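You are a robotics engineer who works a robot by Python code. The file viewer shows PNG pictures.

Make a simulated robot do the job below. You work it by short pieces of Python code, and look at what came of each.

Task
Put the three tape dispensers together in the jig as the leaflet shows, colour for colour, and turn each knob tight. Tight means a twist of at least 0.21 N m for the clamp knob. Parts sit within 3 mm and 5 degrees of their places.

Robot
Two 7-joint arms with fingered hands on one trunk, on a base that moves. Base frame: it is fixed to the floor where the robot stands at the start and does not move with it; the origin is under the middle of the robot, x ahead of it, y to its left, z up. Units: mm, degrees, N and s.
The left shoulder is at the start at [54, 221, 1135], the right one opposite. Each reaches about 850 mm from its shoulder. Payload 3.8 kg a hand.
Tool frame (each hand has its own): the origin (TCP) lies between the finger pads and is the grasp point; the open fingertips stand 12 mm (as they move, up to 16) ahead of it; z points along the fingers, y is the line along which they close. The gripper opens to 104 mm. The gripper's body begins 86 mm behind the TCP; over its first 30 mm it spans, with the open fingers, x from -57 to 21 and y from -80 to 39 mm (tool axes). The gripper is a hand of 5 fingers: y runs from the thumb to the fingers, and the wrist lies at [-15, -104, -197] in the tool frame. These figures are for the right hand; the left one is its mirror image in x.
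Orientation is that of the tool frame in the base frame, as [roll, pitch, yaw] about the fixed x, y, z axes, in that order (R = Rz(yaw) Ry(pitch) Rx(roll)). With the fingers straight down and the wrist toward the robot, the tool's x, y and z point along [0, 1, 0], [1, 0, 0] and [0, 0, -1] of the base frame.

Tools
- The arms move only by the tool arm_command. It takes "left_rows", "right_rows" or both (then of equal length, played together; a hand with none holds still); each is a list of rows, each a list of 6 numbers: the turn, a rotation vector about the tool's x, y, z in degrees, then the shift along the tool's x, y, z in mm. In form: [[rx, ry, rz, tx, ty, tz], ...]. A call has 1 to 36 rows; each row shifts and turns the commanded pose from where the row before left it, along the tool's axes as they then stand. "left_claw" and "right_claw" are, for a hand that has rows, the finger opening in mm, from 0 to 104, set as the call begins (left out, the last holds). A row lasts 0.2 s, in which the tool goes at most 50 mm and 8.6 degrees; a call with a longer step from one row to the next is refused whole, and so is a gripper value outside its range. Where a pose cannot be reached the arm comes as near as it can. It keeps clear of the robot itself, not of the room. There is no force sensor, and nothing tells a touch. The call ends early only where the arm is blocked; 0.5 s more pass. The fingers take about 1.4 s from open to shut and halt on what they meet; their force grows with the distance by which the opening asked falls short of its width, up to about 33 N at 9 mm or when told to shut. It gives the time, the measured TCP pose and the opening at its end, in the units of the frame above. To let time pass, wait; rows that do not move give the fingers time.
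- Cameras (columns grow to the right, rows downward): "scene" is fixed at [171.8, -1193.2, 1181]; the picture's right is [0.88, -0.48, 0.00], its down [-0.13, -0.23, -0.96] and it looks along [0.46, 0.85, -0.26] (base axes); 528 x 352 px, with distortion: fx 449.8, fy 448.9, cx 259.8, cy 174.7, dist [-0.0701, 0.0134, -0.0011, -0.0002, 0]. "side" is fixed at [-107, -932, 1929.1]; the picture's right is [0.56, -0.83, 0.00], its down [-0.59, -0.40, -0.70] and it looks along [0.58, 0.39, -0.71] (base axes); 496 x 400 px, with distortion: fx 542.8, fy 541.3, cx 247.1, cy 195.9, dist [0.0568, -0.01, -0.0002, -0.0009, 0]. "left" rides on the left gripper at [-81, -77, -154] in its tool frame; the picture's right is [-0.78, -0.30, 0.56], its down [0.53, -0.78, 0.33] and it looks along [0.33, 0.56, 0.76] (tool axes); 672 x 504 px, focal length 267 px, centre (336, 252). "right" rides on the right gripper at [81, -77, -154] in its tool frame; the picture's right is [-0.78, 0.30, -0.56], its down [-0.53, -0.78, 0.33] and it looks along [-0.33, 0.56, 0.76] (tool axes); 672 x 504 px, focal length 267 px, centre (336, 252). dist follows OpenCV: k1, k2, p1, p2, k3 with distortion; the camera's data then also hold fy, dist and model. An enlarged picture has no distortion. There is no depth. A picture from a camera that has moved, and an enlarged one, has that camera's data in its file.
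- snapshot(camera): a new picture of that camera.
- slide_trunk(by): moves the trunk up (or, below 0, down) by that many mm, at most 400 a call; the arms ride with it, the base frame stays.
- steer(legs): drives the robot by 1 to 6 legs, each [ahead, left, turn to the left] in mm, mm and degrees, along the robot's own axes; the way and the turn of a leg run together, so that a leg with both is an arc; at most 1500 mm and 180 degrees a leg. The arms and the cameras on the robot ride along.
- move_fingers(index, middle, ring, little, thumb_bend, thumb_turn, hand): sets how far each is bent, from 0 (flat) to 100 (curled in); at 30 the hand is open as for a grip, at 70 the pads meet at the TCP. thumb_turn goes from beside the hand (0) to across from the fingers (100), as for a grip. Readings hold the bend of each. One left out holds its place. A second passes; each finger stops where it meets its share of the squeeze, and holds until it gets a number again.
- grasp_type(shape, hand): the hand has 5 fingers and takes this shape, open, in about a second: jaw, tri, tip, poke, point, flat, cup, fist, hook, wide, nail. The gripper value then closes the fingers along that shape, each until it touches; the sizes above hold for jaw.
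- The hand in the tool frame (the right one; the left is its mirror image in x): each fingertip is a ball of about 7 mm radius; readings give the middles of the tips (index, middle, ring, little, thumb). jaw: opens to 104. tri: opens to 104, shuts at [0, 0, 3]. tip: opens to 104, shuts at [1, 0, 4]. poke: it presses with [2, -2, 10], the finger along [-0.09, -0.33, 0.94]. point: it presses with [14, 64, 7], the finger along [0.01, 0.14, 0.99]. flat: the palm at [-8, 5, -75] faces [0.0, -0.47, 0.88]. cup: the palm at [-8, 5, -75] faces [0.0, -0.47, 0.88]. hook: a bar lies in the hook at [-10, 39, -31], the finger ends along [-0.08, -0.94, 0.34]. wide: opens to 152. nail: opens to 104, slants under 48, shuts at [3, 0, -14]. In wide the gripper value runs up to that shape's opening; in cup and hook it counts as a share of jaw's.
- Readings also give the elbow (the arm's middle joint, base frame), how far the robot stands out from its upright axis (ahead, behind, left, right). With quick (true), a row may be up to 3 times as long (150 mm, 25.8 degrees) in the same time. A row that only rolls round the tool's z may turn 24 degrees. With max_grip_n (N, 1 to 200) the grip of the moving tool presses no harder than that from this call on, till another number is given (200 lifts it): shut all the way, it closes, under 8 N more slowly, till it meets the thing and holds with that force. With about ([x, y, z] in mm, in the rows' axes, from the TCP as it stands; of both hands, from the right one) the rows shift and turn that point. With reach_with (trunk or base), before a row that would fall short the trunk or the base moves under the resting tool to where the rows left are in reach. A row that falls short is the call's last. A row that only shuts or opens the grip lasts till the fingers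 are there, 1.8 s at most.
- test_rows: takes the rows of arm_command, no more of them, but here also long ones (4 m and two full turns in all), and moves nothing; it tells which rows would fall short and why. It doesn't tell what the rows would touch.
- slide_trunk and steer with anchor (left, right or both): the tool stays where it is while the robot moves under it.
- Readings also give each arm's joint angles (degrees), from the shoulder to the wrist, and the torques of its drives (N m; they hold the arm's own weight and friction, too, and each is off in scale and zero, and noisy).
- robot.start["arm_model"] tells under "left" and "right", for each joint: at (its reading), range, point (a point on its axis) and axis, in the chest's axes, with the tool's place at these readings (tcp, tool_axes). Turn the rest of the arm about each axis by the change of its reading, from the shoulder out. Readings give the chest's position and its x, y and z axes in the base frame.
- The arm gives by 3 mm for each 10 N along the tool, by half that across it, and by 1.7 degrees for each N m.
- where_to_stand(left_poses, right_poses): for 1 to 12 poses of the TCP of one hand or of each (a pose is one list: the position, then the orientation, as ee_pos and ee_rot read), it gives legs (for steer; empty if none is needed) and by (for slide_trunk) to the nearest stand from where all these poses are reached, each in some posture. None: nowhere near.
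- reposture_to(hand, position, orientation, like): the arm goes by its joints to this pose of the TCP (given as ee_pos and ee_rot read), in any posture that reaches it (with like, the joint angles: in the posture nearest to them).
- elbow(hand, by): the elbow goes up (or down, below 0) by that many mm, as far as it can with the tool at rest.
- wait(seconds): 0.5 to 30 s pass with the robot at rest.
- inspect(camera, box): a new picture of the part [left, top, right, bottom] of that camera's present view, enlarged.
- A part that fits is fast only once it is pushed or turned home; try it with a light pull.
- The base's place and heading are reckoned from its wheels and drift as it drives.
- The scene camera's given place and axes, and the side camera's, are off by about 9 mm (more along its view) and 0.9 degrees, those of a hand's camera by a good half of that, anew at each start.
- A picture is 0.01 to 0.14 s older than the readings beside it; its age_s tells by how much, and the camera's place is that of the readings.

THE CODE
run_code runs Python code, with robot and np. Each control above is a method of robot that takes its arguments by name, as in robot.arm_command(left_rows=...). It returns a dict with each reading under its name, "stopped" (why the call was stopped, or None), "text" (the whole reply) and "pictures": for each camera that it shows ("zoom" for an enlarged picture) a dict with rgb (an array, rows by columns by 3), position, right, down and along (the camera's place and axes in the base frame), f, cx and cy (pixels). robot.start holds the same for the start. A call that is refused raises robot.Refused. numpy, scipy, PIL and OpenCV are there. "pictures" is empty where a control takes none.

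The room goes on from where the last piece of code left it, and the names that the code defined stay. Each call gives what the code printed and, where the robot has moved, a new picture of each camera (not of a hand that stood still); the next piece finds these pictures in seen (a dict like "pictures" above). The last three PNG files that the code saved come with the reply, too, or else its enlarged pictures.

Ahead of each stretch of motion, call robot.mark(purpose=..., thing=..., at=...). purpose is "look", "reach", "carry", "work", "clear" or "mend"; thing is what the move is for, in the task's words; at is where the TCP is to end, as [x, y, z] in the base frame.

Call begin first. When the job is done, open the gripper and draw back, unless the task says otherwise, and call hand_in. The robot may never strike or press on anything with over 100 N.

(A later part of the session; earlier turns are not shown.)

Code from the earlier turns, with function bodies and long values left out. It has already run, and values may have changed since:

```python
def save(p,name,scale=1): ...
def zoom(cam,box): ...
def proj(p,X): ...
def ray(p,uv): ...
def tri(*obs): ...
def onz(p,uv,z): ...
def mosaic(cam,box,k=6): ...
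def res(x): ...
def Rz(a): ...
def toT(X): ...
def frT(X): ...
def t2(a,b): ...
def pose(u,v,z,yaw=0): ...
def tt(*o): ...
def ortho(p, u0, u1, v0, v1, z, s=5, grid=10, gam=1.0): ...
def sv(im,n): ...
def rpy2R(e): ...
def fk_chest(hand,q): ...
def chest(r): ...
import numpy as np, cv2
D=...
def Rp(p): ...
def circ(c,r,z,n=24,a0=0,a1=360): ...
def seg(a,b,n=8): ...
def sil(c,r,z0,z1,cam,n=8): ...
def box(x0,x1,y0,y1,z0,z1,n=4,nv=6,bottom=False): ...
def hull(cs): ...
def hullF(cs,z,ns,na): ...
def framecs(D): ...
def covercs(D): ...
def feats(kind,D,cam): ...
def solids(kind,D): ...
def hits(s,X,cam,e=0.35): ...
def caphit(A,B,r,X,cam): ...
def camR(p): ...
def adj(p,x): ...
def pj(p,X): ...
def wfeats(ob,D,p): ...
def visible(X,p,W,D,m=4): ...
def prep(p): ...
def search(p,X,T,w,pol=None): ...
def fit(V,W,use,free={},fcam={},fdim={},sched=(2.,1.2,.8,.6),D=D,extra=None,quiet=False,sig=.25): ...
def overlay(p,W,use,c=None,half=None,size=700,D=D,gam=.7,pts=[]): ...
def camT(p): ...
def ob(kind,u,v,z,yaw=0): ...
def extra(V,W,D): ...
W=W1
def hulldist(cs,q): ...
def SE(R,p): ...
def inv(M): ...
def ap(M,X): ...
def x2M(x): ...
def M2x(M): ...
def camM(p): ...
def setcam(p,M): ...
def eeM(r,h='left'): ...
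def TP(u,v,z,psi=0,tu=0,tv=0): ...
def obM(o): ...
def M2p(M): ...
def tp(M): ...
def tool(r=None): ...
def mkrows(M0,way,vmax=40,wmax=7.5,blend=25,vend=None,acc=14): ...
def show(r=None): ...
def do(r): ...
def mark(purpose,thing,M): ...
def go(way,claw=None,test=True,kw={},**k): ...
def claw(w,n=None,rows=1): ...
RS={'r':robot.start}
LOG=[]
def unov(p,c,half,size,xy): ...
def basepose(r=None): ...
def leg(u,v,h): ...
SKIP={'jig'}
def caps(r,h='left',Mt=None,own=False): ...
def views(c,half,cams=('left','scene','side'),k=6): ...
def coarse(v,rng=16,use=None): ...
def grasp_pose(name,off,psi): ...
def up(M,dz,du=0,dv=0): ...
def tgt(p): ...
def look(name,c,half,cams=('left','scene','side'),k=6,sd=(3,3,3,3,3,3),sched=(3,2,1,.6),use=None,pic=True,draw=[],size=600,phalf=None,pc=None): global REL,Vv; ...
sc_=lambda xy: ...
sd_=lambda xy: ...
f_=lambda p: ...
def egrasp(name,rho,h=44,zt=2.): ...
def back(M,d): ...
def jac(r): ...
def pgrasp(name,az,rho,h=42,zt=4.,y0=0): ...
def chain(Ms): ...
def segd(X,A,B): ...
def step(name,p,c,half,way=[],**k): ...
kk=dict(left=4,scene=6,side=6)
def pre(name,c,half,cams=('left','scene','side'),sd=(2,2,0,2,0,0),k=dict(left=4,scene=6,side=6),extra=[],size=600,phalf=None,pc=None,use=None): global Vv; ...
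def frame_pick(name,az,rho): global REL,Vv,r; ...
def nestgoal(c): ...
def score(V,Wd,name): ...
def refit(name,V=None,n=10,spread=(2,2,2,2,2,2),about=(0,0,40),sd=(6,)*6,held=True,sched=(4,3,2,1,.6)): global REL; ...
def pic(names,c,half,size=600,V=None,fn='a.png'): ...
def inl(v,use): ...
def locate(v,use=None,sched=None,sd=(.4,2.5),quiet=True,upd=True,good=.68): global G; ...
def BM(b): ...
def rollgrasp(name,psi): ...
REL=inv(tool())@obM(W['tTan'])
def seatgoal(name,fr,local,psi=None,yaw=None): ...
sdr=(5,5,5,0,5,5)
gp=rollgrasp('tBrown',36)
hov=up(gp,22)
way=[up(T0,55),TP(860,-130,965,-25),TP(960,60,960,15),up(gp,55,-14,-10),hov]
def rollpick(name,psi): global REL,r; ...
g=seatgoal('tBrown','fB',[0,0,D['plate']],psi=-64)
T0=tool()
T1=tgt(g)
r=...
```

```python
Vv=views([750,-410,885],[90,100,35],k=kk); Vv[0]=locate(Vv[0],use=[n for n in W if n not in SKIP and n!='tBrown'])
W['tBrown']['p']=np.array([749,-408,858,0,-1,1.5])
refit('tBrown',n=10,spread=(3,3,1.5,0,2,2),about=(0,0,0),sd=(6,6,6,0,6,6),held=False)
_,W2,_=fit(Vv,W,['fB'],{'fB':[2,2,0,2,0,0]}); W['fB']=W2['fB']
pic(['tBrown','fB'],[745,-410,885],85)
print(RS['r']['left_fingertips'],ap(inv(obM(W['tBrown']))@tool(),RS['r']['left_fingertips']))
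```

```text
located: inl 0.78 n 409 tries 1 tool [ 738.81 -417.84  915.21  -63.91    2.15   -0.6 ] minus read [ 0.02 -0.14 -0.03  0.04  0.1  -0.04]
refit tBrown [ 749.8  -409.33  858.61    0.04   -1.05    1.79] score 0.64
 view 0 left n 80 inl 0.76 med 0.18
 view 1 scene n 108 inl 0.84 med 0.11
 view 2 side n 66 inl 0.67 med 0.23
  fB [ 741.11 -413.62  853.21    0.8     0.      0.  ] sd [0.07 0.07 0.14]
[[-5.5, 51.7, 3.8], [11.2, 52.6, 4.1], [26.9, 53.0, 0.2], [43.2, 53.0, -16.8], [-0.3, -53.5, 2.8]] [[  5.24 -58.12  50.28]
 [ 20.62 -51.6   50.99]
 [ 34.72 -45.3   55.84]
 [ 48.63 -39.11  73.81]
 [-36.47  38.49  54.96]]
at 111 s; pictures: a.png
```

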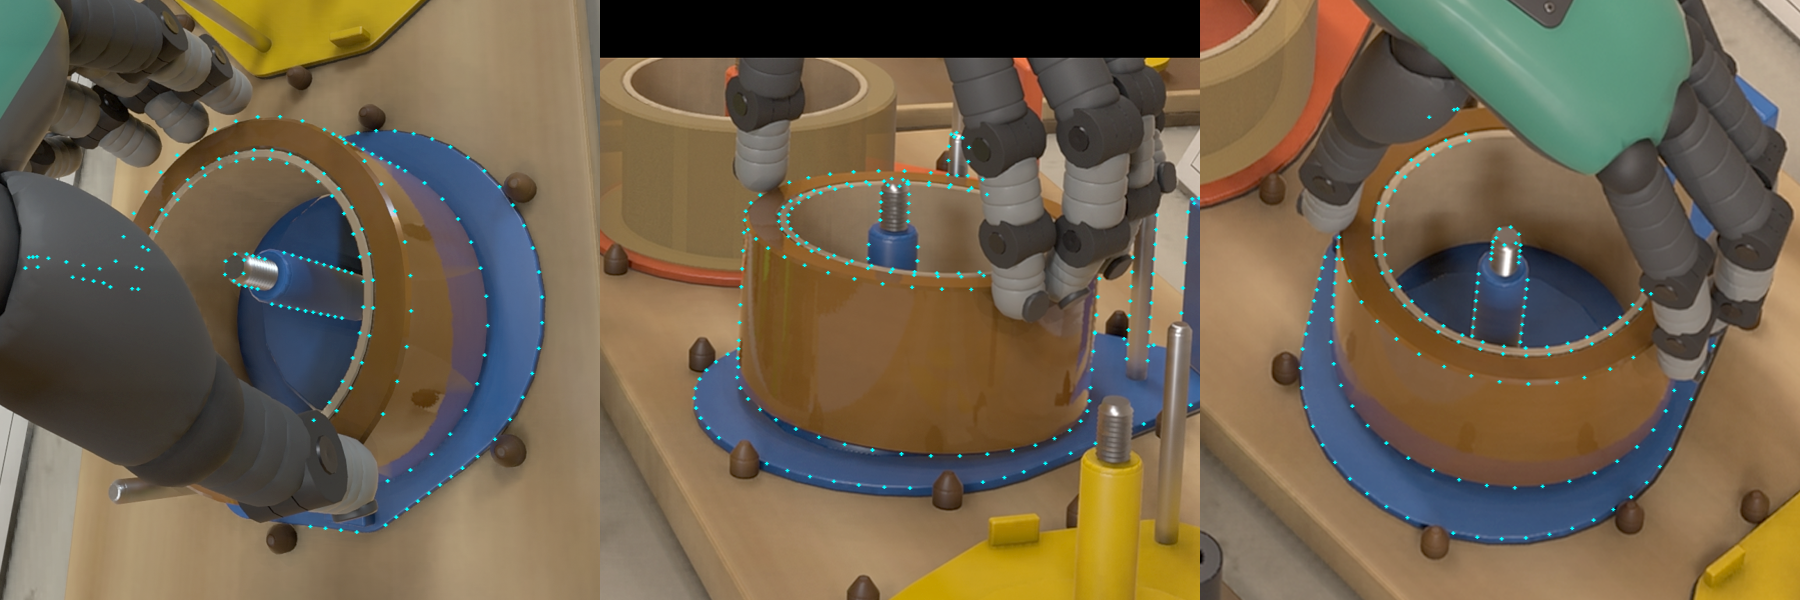

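```python
for l in LOG[-14:]: print(round(l['time_s'],1),l['left_finger_gap'],l['left_fingertips'],l['left_bend'])
```

```text
79.6 31.7 [[-9.3, 22.9, 4.1], [8.7, 22.6, 3.6], [25.1, -6.7, -55.4], [35.1, -8.6, -61.6], [-0.7, -23.7, 2.5]] [57.0, 58.0, 95.0, 96.0, 57.0, 100.0]
80.5 148.7 [[-5.5, 80.7, -13.2], [11.3, 79.7, -11.0], [29.4, 77.9, -13.4], [46.1, 69.5, -28.0], [0.8, -81.6, -13.0]] [15.0, 18.0, 17.0, 14.0, 0.0, 100.0]
82.5 119.5 [[-6.1, 67.2, -1.9], [11.6, 66.5, -0.4], [28.5, 67.5, -3.9], [42.5, 64.7, -24.7], [-0.4, -66.9, -2.6]] [26.0, 26.0, 25.0, 19.0, 5.0, 98.0]
83.8 119.6 [[-6.1, 67.2, -1.9], [11.6, 66.5, -0.4], [28.5, 67.5, -3.9], [42.5, 64.7, -24.7], [-0.4, -66.9, -2.6]] [26.0, 26.0, 25.0, 19.0, 5.0, 98.0]
85.3 96.4 [[-5.8, 57.4, 3.4], [11.3, 53.3, 3.4], [27.2, 49.0, -0.4], [43.0, 49.3, -15.3], [-0.5, -55.1, 2.4]] [31.0, 34.0, 38.0, 39.0, 33.0, 97.0]
86.5 96.4 [[-5.8, 57.4, 3.4], [11.3, 53.3, 3.4], [27.2, 49.0, -0.4], [41.7, 49.3, -14.7], [-0.5, -55.1, 2.4]] [31.0, 34.0, 38.0, 39.0, 33.0, 98.0]
90.7 96.3 [[-5.6, 55.3, 3.4], [11.3, 53.3, 3.4], [27.2, 49.0, -0.4], [41.7, 49.3, -14.7], [0.5, -55.6, 3.0]] [32.0, 35.0, 38.0, 39.0, 33.0, 98.0]
91.7 96.1 [[-5.6, 55.3, 3.4], [11.3, 53.3, 3.4], [27.2, 49.0, -0.4], [41.7, 49.3, -14.7], [1.1, -56.0, 3.9]] [32.0, 35.0, 38.0, 39.0, 33.0, 98.0]
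96.9 111.5 [[-6.2, 62.4, 0.6], [11.3, 64.6, 1.0], [26.9, 64.4, -2.3], [43.6, 62.3, -22.6], [0.2, -66.1, 0.2]] [26.0, 27.0, 26.0, 25.0, 16.0, 97.0]
101.5 111.5 [[-6.2, 62.4, 0.6], [11.3, 64.6, 1.0], [26.9, 64.4, -2.3], [43.2, 63.0, -22.9], [0.2, -66.1, 0.2]] [26.0, 27.0, 26.0, 25.0, 16.0, 97.0]
102.8 111.5 [[-6.2, 62.4, 0.6], [11.3, 64.6, 1.0], [26.9, 64.4, -2.3], [43.2, 63.0, -22.9], [0.2, -66.1, 0.2]] [26.0, 27.0, 26.0, 25.0, 16.0, 97.0]
104.1 93.7 [[-5.7, 52.4, 3.4], [11.0, 51.9, 3.9], [28.3, 47.5, -0.4], [42.9, 47.2, -14.9], [0.5, -56.7, 2.0]] [35.0, 35.0, 39.0, 41.0, 32.0, 98.0]
105.4 98.2 [[-6.2, 53.5, 4.0], [11.2, 52.6, 4.1], [28.0, 48.9, 0.1], [42.9, 47.2, -14.9], [0.5, -56.7, 2.0]] [35.0, 35.0, 38.0, 41.0, 33.0, 98.0]
110.7 89.3 [[-5.5, 51.7, 3.8], [11.2, 52.6, 4.1], [26.9, 53.0, 0.2], [43.2, 53.0, -16.8], [-0.3, -53.5, 2.8]] [35.0, 35.0, 35.0, 35.0, 36.0, 98.0]
at 111 s; pictures: none, as the robot has not moved
```

```python
ctr=ap(obM(W['tBrown']),[0,0,D['roll_h']-5.5]); gp=TP(*ctr,-64)@SE(np.eye(3),[-1.2,0,0])
mark('mend','brown tape roll',gp)
r=claw(113)
r=go([up(gp,9),gp],vmax=9,acc=6,blend=4)
r=claw(89,n=25); print(r['left_fingertips'])
REL=inv(tool())@obM(W['tBrown'])
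look('tBrown',[750,-410,885],[90,100,35],k=kk,sd=sdr,sched=(4,3,2,1,.6),pc=[745,-410,885],phalf=85)
```

```text
t 111.6 stopped None tool [ 738.74 -417.97  914.81  -63.91    1.93   -0.37] gap 112.0 elbow [ 651.74   -9.65 1024.38] q [67.4, 36.1, -54.1, 98.5, 52.5, -75.5, 20.8]
t 113.0 stopped None tool [ 748.55 -405.81  899.88  -63.93    0.23   -0.09] gap 112.5 elbow [ 652.58    2.96 1015.97] q [64.5, 38.8, -52.9, 98.8, 53.3, -71.5, 19.0]
t 114.1 stopped None tool [ 748.18 -406.33  902.48  -63.93    0.32   -0.05] gap 94.8 elbow [ 652.58    2.96 1015.97] q [64.6, 38.8, -52.9, 98.8, 53.4, -71.7, 19.0]
[[-6.2, 55.9, 3.0], [11.2, 54.8, 4.0], [27.8, 51.6, 0.1], [42.3, 51.0, -15.5], [-0.2, -54.3, 2.6]]
located: inl 0.81 n 448 tries 1 tool [ 749.81 -407.24  901.82  -63.95    0.26   -0.17] minus read [ 1.63 -0.91 -0.67 -0.02 -0.06 -0.12]
 view 0 left n 104 inl 0.68 med 0.09
 view 1 scene n 112 inl 0.69 med 0.23
 view 2 side n 103 inl 0.79 med 0.15
  tBrown [ 751.48 -409.08  858.65    0.02   -1.11    1.77] sd [0.12 0.11 0.09 0.11 0.13]
moved in hand [ 0.01  0.1   0.   -0.07  1.2   0.72]
at 114 s; pictures: scene, left, side, a.png
```

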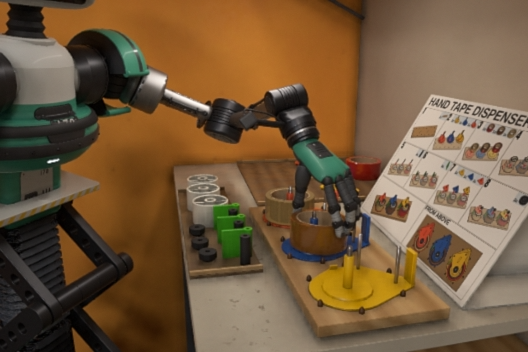

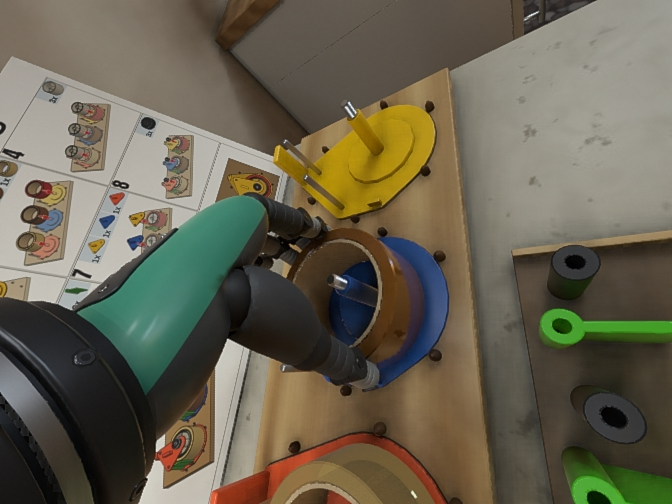

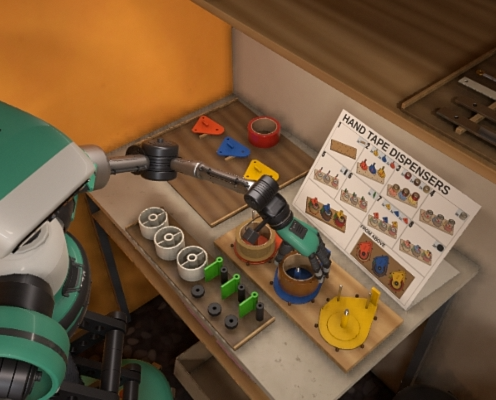

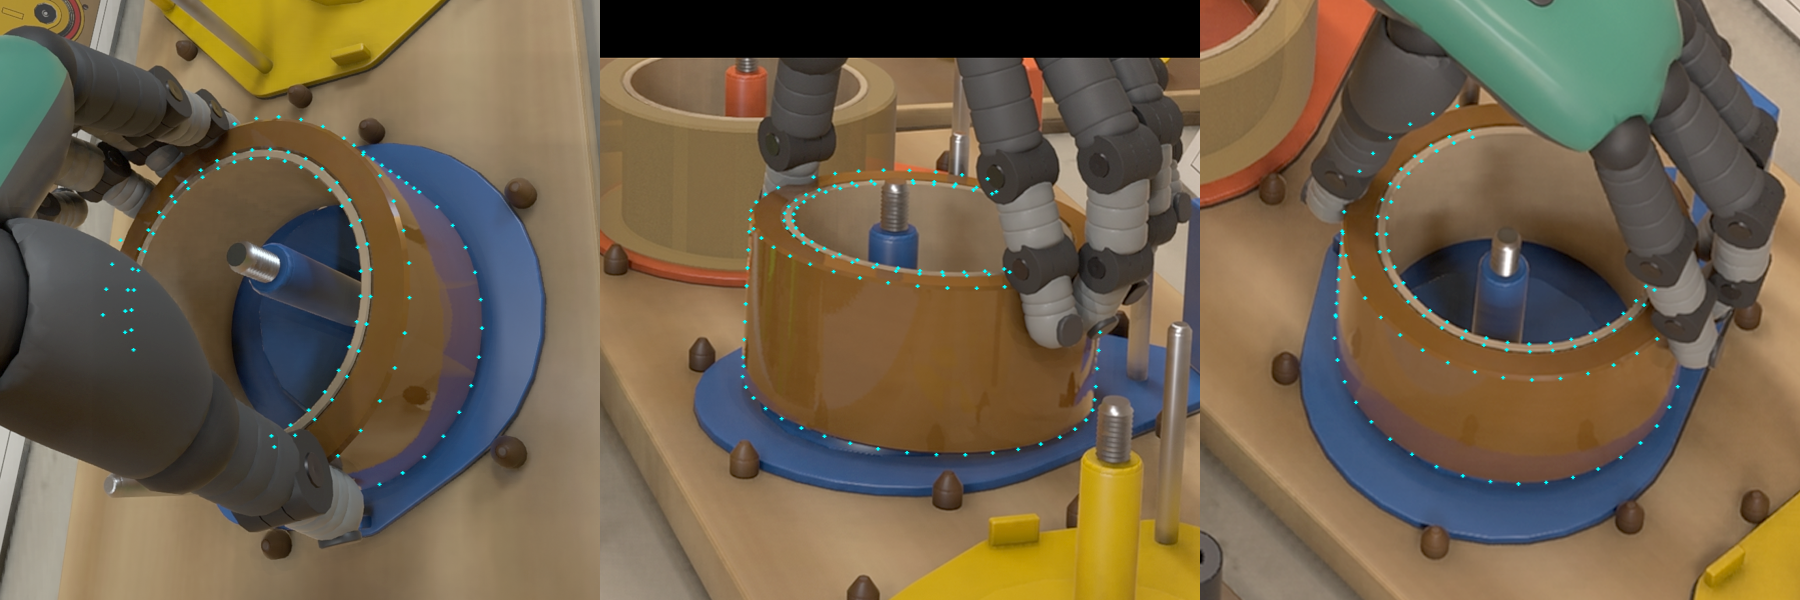

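```python
g=seatgoal('tBrown','fB',[0,0,D['plate']+.3],psi=-64)
r=step('tBrown',g+[0,0,-0.2,0,0,0],[750,-414,885],[90,100,35],way=[up(tool(),3),tgt(g+[0,0,5.5,0,0,0])],vmax=6,acc=5,blend=1.5,k=kk,sd=sdr,sched=(4,3,2,1,.6),pc=[741,-414,885],phalf=85)
```

```text
t 115.5 stopped None tool [ 738.32 -413.97  899.93  -63.94    1.05   -1.79] gap 95.1 elbow [ 649.4     0.13 1012.54] q [64.8, 37.4, -54.3, 100.5, 50.1, -73.2, 21.5]
located: inl 0.77 n 403 tries 1 tool [ 737.03 -413.81  899.37  -64.02    1.     -1.71] minus read [-1.29  0.16 -0.56 -0.08 -0.04  0.07]
 view 0 left n 103 inl 0.76 med 0.09
 view 1 scene n 108 inl 0.70 med 0.16
 view 2 side n 103 inl 0.83 med 0.17
  tBrown [ 739.99 -414.77  856.38   -0.06   -0.07   -0.39] sd [0.12 0.11 0.09 0.12 0.13]
moved in hand [ 0.29 -0.61 -0.    0.13  0.32  0.14]
arm: asked [-11.7   -5.38  -2.86  -0.05   1.11  -1.77] error [-1.08 -1.19  0.41 -0.02 -0.36  0.23]
part error [-1.12 -1.14  0.54 -0.02 -0.07 -0.39]
torques [14.0, 0.52, 7.75, 2.4, -0.19, 0.5, -0.16]
at 116 s; pictures: scene, left, side, a.png
```

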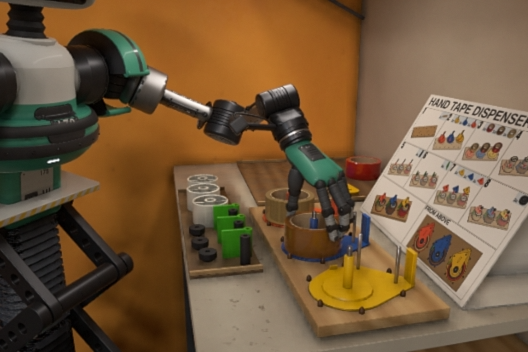

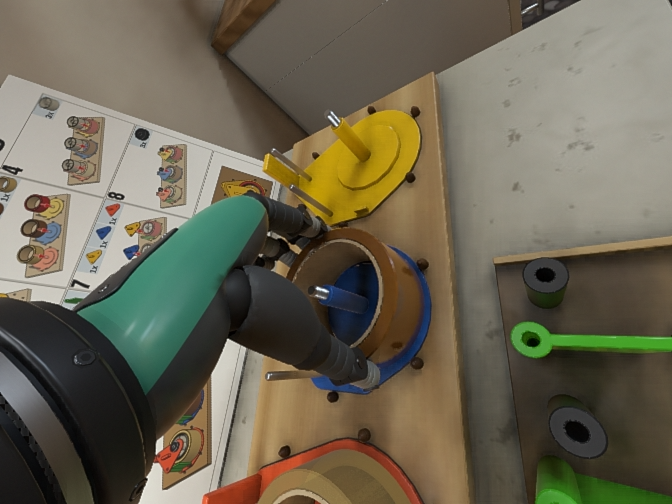

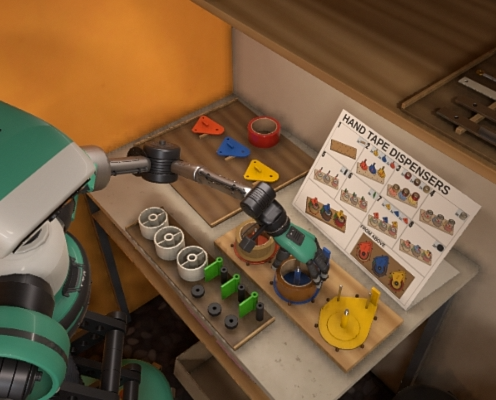

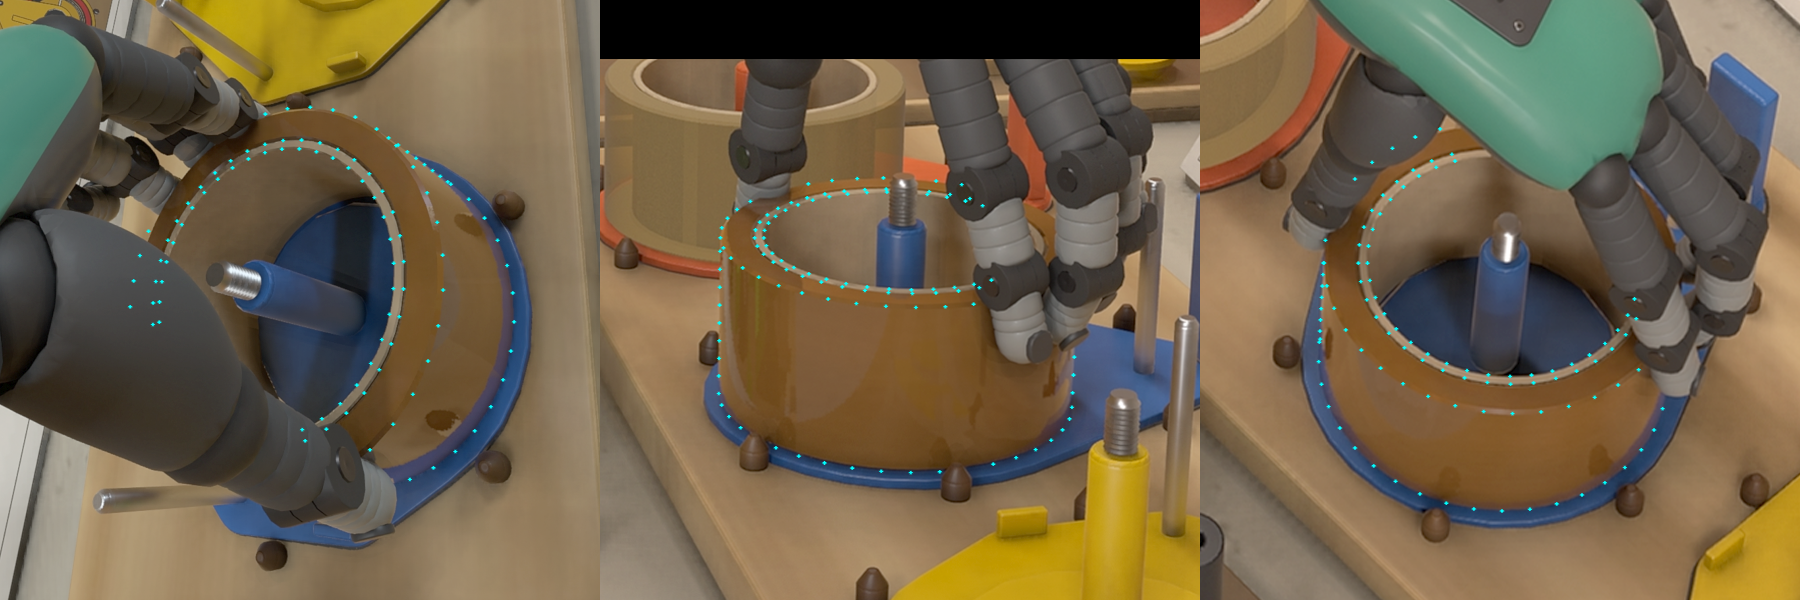

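```python
T0=tool(); mark('clear','brown tape roll',up(T0,55))
r=claw(113)
def wallgrasp(name,psi,pitch=-6):
    p=W[name]['p']; return SE(Rz(psi),[p[0],p[1],p[2]+D['roll_h']-9])@TP(-44.5,0,0,0,0,pitch)@SE(np.eye(3),[0,0,-3])
gp=wallgrasp('tRed',0); mark('reach','red tape roll',gp)
r=go([up(T0,60),TP(800,-250,975,-40),TP(900,-60,965,-12,0,-3)],blend=22,vmax=42,acc=10)
r=do(robot.grasp_type(shape='tri',hand='left'))
hov=up(gp,24)
r=go([up(gp,60,-15,-15),hov],claw=32,blend=22,vmax=25,acc=9)
pre('tRed',[1010,60,870],[100,120,30],sd=(2,2,0,0,0,0),phalf=80,pc=[1030,63,885]); print('arm error',tp(tool())-tp(hov)); print(r['left_fingertips'])
```

```text
t 117.1 stopped None tool [ 736.84 -413.14  897.37  -63.92    1.05   -1.8 ] gap 113.2 elbow [ 649.14    1.94 1014.2 ] q [64.6, 37.6, -54.3, 100.6, 50.1, -72.9, 21.5]
t 120.4 stopped None tool [902.03 -60.3  963.5  -12.33  -0.36  -3.09] gap 112.6 elbow [ 568.03  218.5  1148.56] q [48.9, 93.2, -38.3, 109.0, 64.4, -61.5, 46.8]
t 121.3 stopped None tool [901.83 -60.68 963.5  -12.34  -0.26  -3.11] gap 99.4 elbow [ 568.03  218.5  1148.56] q [48.9, 93.1, -38.3, 109.1, 64.3, -61.6, 46.9]
t 124.0 stopped None tool [1010.67   64.4   904.71    0.17    0.13   -6.05] gap 33.1 elbow [ 582.52  205.38 1120.09] q [44.7, 86.9, -40.4, 80.8, 62.6, -48.7, 38.8]
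located: inl 0.92 n 395 tries 1 tool [1010.62   65.73  908.15    0.14    0.16   -6.01] minus read [-0.04  1.33  3.44 -0.03  0.03  0.05]
 view 0 left n 120 inl 0.85 med 0.14
 view 1 scene n 150 inl 0.62 med 0.22
 view 2 side n 130 inl 0.69 med 0.17
  tRed [1054.88   63.41  838.09    0.      0.      0.  ] sd [0.06 0.06]
arm error [ 0.42  2.24  4.54  0.14  0.16 -0.01]
[[-8.8, 23.1, 3.7], [8.8, 22.6, 4.4], [24.7, -6.2, -55.6], [37.1, -8.4, -60.8], [-0.2, -24.3, 3.1]]
at 124 s; pictures: scene, left, side, a.png
```

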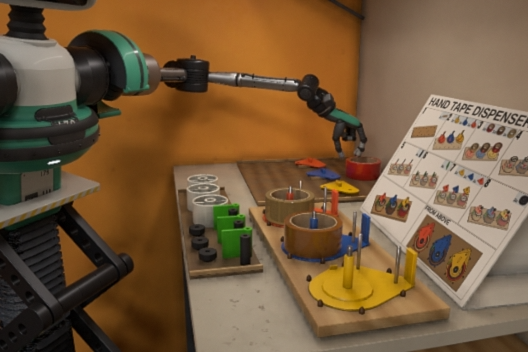

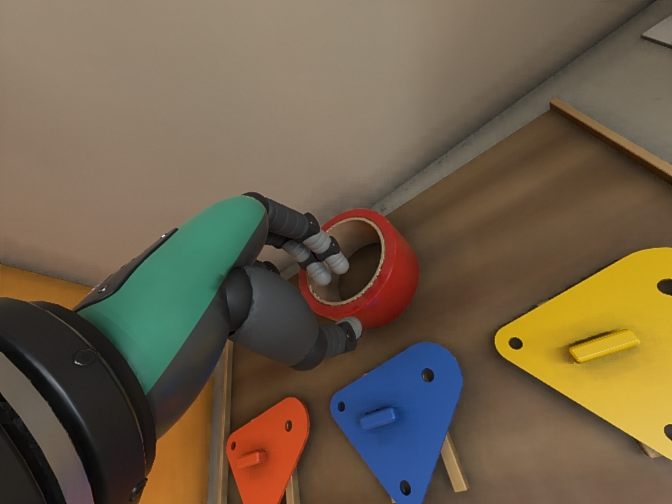

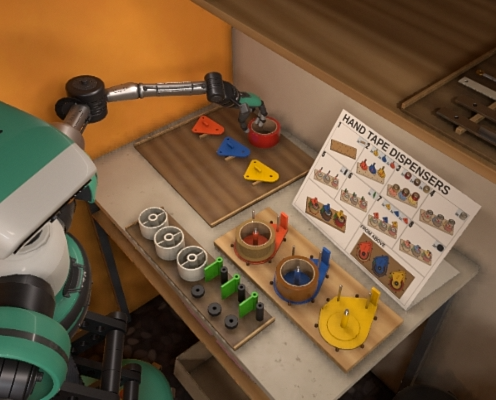

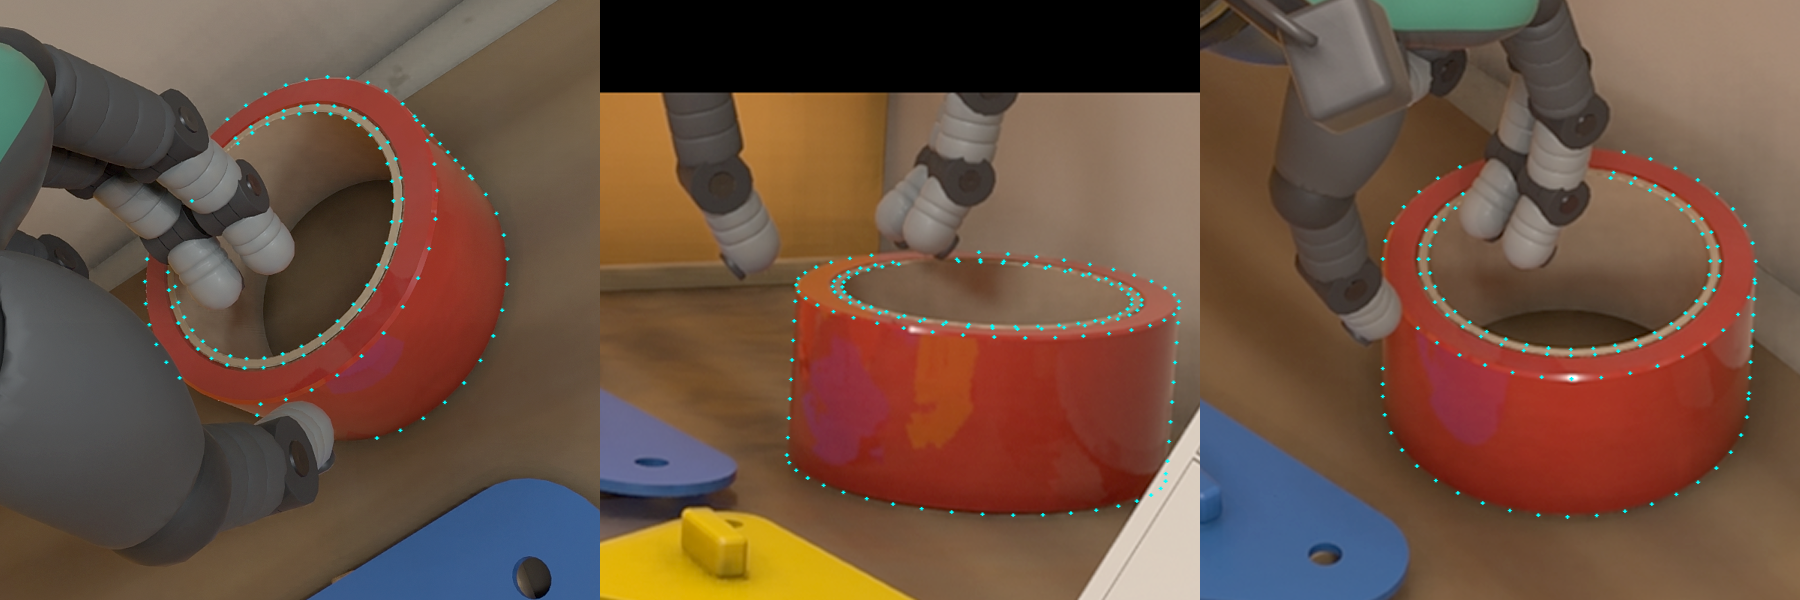

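```python
gp=wallgrasp('tRed',0)
r=go([up(gp,12),gp],vmax=12,acc=7,blend=4)
r=claw(1,n=30); print(r['left_fingertips'],r['left_bend'])
REL=inv(tool())@obM(W['tRed'])
r=go([up(tool(),22)],vmax=8,acc=4); print(r['left_fingertips'])
c=W['tRed']['p'][:3].copy()
look('tRed',c+[-35,0,45],[100,120,35],k=kk,sd=(6,6,6,0,8,8),sched=(7,5,4,3,2,1,.6),pc=c+[-15,0,45],phalf=85)
print(ap(inv(REL),r['left_fingertips']))
```

```text
t 125.1 stopped None tool [1009.05   62.63  882.16    0.14    0.16   -6.01] gap 33.1 elbow [ 584.57  203.88 1116.66] q [42.7, 85.5, -41.8, 80.2, 60.4, -45.7, 41.2]
t 127.7 stopped None tool [1009.12   62.75  882.06    0.14    0.16   -6.01] gap 7.4 elbow [ 584.57  203.88 1116.66] q [42.7, 85.5, -41.8, 80.2, 60.3, -45.7, 41.3]
[[-8.7, 9.4, 4.5], [8.5, 10.3, 3.2], [24.6, -7.8, -63.6], [36.0, -7.7, -68.8], [-0.4, -11.4, 2.2]] [69.0, 69.0, 100.0, 100.0, 66.0, 100.0]
t 129.1 stopped None tool [1007.83   64.2   904.16    0.14    0.16   -5.91] gap 7.7 elbow [ 581.91  207.09 1121.46] q [43.9, 86.9, -40.4, 81.4, 62.0, -48.3, 39.9]
[[-6.7, 10.5, 3.5], [9.9, 8.4, 2.3], [24.6, -3.9, -65.7], [36.8, -4.5, -70.2], [-1.6, -9.6, 1.4]]
located: inl 0.95 n 304 tries 1 tool [1008.66   63.08  902.88    0.17    0.23   -6.  ] minus read [ 0.83 -1.12 -1.28  0.03  0.07 -0.09]
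 view 0 left n 91 inl 0.65 med 0.13
 view 1 scene n 116 inl 0.58 med 0.30
 view 2 side n 105 inl 0.62 med 0.25
  tRed [1048.11   68.    856.92    0.04   -0.04    6.28] sd [0.15 0.13 0.1  0.12 0.11]
moved in hand [-0.1   6.27 -0.   -6.29  4.18 -1.99]
[[-33.23 -11.58  40.16]
 [-35.58   5.01  40.95]
 [-62.1   19.38 104.84]
 [-63.68  31.56 109.16]
 [-53.33  -6.53  37.96]]
at 129 s; pictures: scene, left, side, a.png
```

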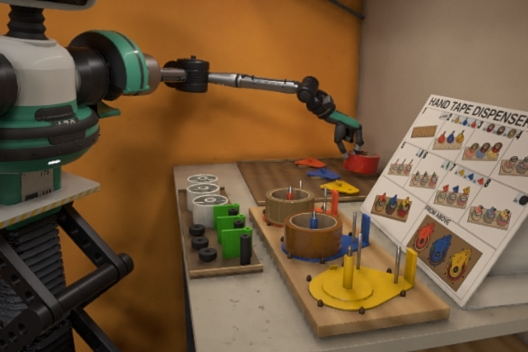

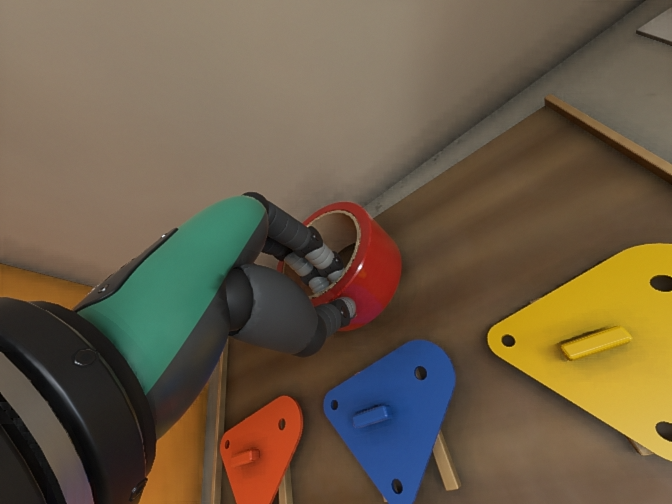

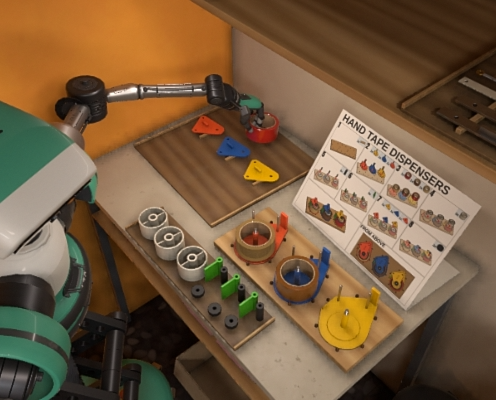

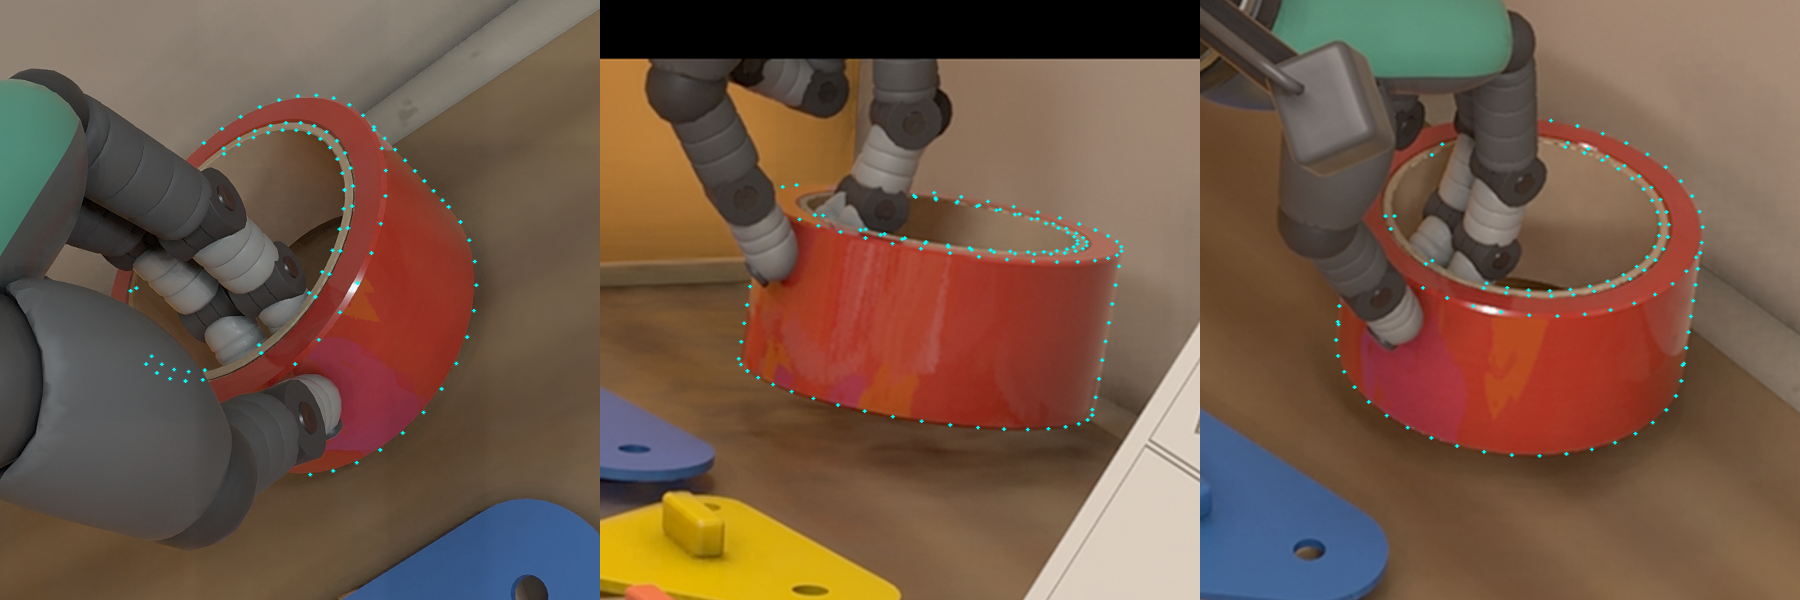

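```python
g=seatgoal('tRed','fY',[0,0,D['plate']+.3],psi=-25); T0=tool(); T1=tgt(g); mark('carry','red tape roll',T1)
y0=W['tRed']['p'][3]
way=[tgt([1015,35,905,y0-3,0,2]),tgt([860,-150,950,y0-12,0,0]),tgt([770,-400,952,y0-20,0,0]),up(T1,92,2,8),up(T1,62)]
r=step('tRed',g+[0,0,22,0,0,0],[745,-550,900],[100,100,35],way=way,vmax=42,acc=10,blend=25,k=kk,sd=(6,6,6,0,8,8),sched=(7,5,4,3,2,1,.6),pc=[742,-564,900],phalf=85)
print(ap(inv(REL),r['left_fingertips']))
```

```text
t 134.2 stopped None tool [ 700.17 -548.48  917.8   -25.33   -5.21  -11.29] gap 6.6 elbow [ 611.05 -152.92 1023.31] q [72.8, 7.5, -66.6, 82.4, 13.6, -88.9, 69.8]
located: inl 0.84 n 192 tries 1 tool [ 699.01 -550.14  917.83  -25.32   -5.07  -11.03] minus read [-1.16 -1.66  0.02  0.01  0.13  0.26]
 view 0 left n 85 inl 0.22 med 0.30
 view 1 scene n 135 inl 0.59 med 0.14
 view 2 side n 122 inl 0.18 med 0.43
  tRed [ 736.97 -558.88  881.86  -25.48    2.34    0.28] sd [0.18 0.21 0.13 0.16 0.14]
moved in hand [ 2.09  1.12  0.   -6.14  3.59  5.52]
arm: asked [-308.43 -612.58   16.53  -25.16   -5.21   -5.23] error [-1.22 -0.64 -1.59 -0.33 -0.1   0.19]
part error [-5.41  4.97  3.83 -0.34  2.34  0.28]
torques [15.9, -2.27, 7.8, 3.76, -1.1, 0.37, -0.05]
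[[-26.85 -15.01  34.27]
 [-33.09   2.71  35.1 ]
 [-57.89  19.39  97.57]
 [-59.55  31.71 101.4 ]
 [-48.1  -15.6   33.34]]
at 134 s; pictures: scene, left, side, a.png
```

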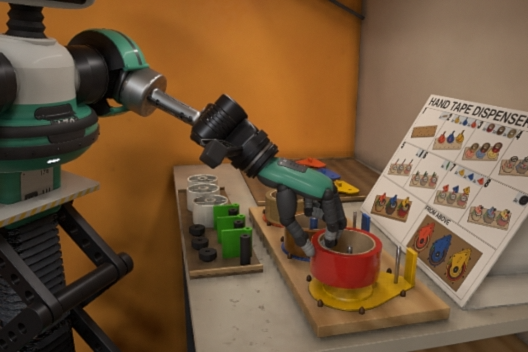

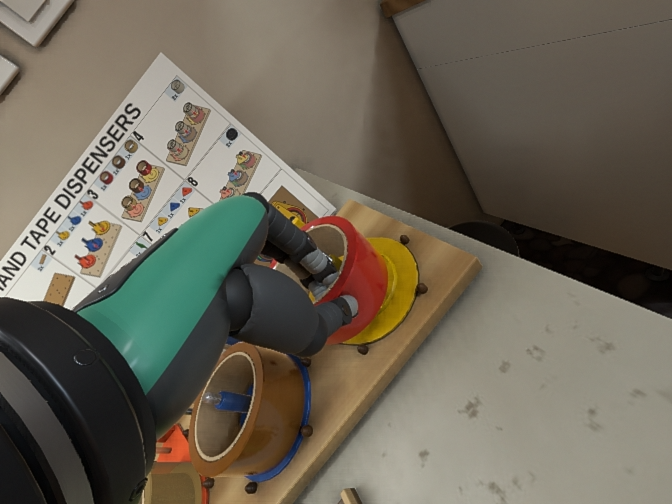

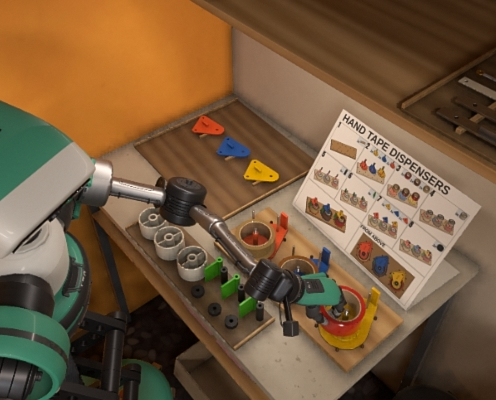

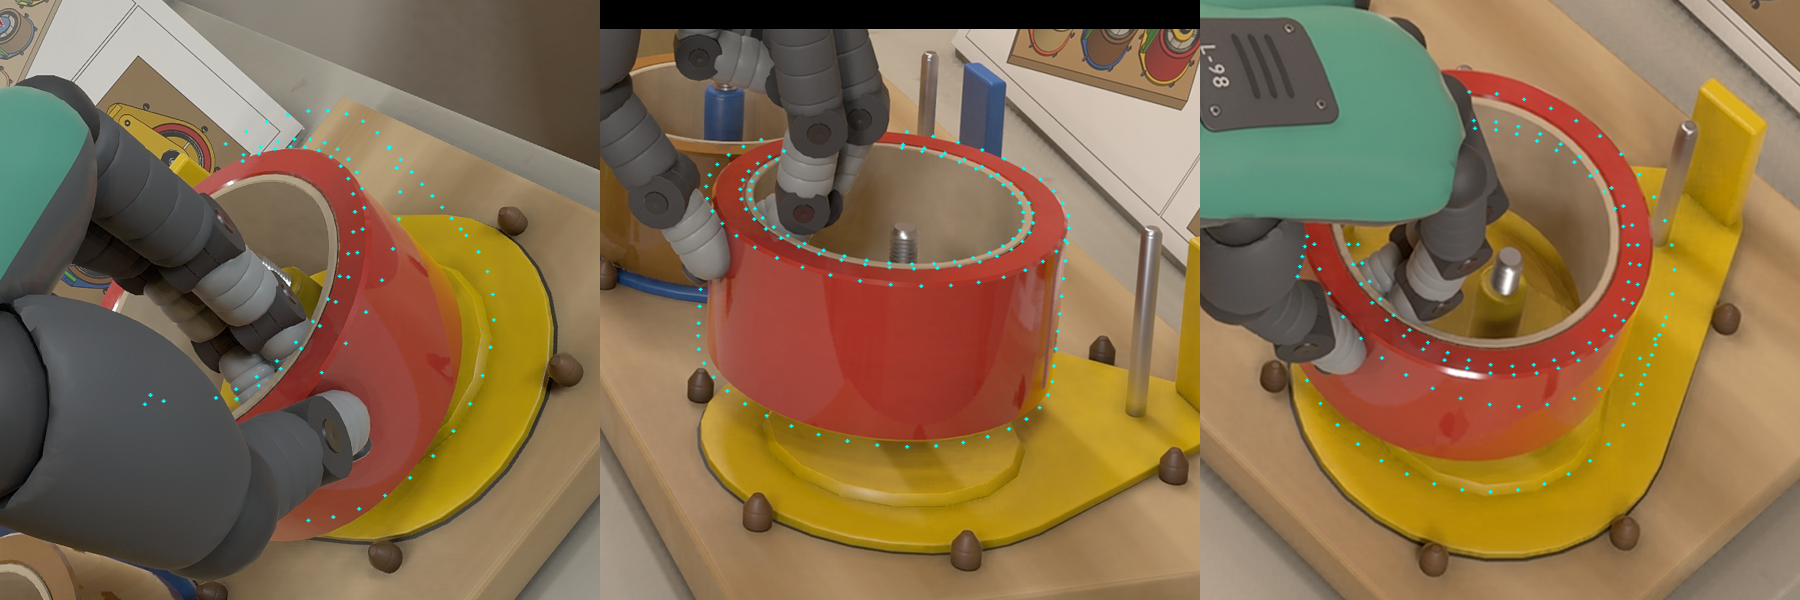

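```python
W['tRed']['p']=np.array([742,-546,878,-25.5,2,0.3])
refit('tRed',n=10,spread=(3,3,2,0,2,2),about=(0,0,40),sd=(6,6,6,0,6,6))
pic(['tRed'],[742,-560,900],85); print(ap(inv(REL),r['left_fingertips']),r['left_fingertips'],r['left_bend'])
```

```text
refit tRed [ 743.2  -547.55  876.33  -25.49    2.6    -0.57] score 0.58
[[-27.27 -27.29  40.83]
 [-33.5   -9.56  41.55]
 [-57.6    7.77 104.11]
 [-59.21  20.14 107.84]
 [-48.54 -27.89  40.15]] [[-7.8, 11.3, 4.1], [9.9, 5.6, 1.3], [24.6, -3.9, -65.7], [36.8, -4.5, -70.2], [-8.3, -9.6, 0.1]] [66.0, 71.0, 100.0, 100.0, 66.0, 97.0]
at 134 s; pictures: a.png
```

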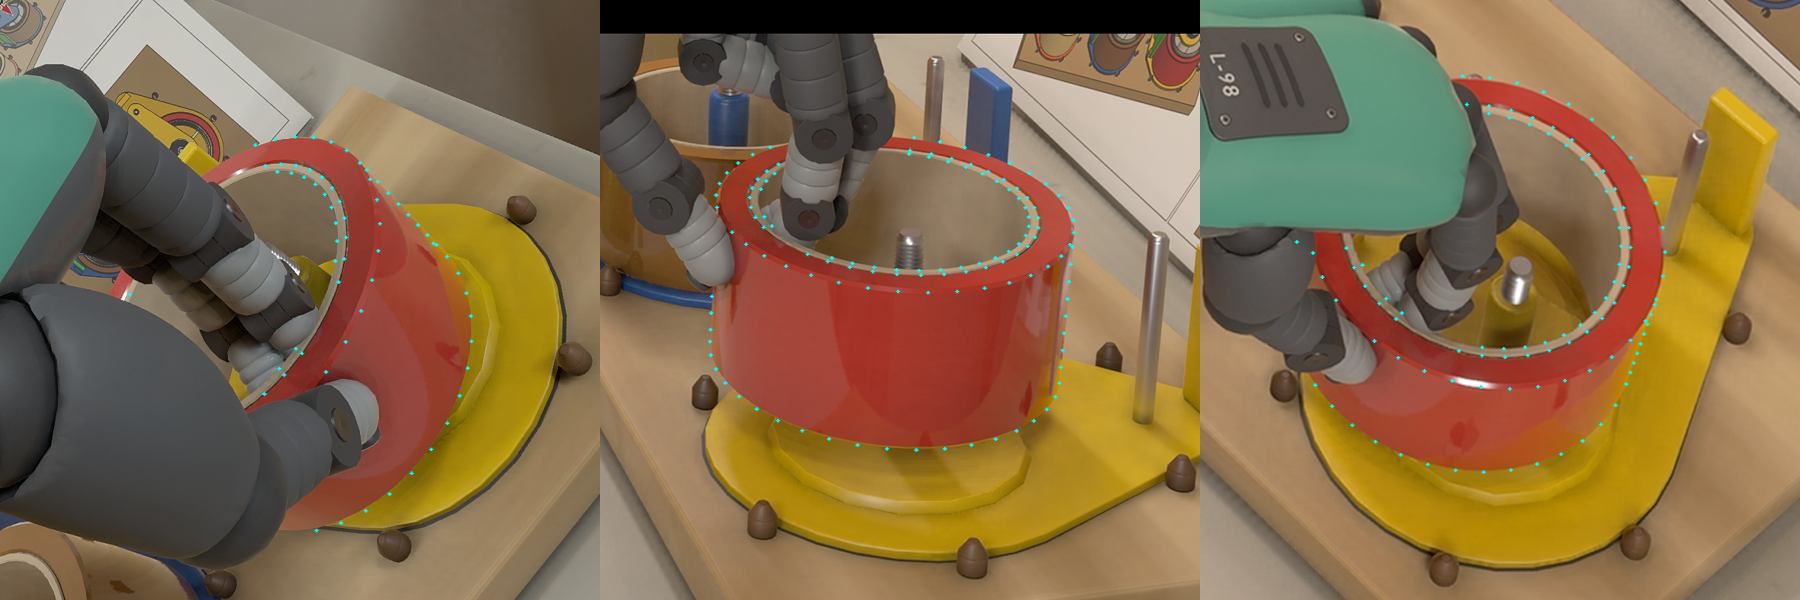

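```python
g[3]=W['tRed']['p'][3]
r=step('tRed',g+[0,0,7,0,0,0],[745,-555,890],[100,100,35],way=[tgt(g+[0,0,17,0,0,0])],vmax=14,acc=10,blend=5,k=kk,sd=(6,6,6,0,8,8),sched=(4,3,2,1,.6),pc=[742,-564,890],phalf=85)
if score(Vv,W,'tRed')<.5: refit('tRed',n=8,spread=(3,3,2,0,2,2),about=(0,0,40),sd=(6,6,6,0,6,6)); pic(['tRed'],[742,-560,890],85)
print(r['left_fingertips'])
```

```text
t 135.3 stopped None tool [ 698.48 -567.11  905.01  -25.05   -7.38  -10.61] gap 6.0 elbow [ 603.85 -158.53 1017.99] q [71.6, 6.1, -66.9, 79.5, 11.8, -85.0, 71.8]
located: inl 0.72 n 175 tries 1 tool [ 699.17 -565.25  905.09  -24.98   -7.47  -10.69] minus read [ 0.69  1.86  0.07  0.07 -0.09 -0.09]
 view 0 left n 66 inl 0.38 med 0.31
 view 1 scene n 123 inl 0.75 med 0.15
 view 2 side n 113 inl 0.34 med 0.31
  tRed [ 742.25 -572.86  862.44  -25.4    -3.37   -0.05] sd [0.15 0.17 0.12 0.15 0.14]
moved in hand [-3.25 -1.37  0.01  2.87 -8.04 -0.77]
arm: asked [ -0.42 -14.4  -12.79   0.28  -2.57   0.55] error [ 0.58 -0.71  0.05  0.06  0.17 -0.21]
part error [-0.13 -9.02 -0.59  0.09 -3.37 -0.05]
torques [16.08, -2.55, 7.48, 4.14, -1.14, 0.49, -0.05]
refit tRed [ 741.71 -574.58  863.08  -25.43   -3.57   -0.52] score 0.63
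[[-7.8, 9.0, 4.5], [8.4, 6.9, 1.5], [24.6, -3.9, -65.7], [36.8, -4.5, -70.2], [-6.0, -10.7, 1.8]]
at 135 s; pictures: scene, left, side, a.png
```

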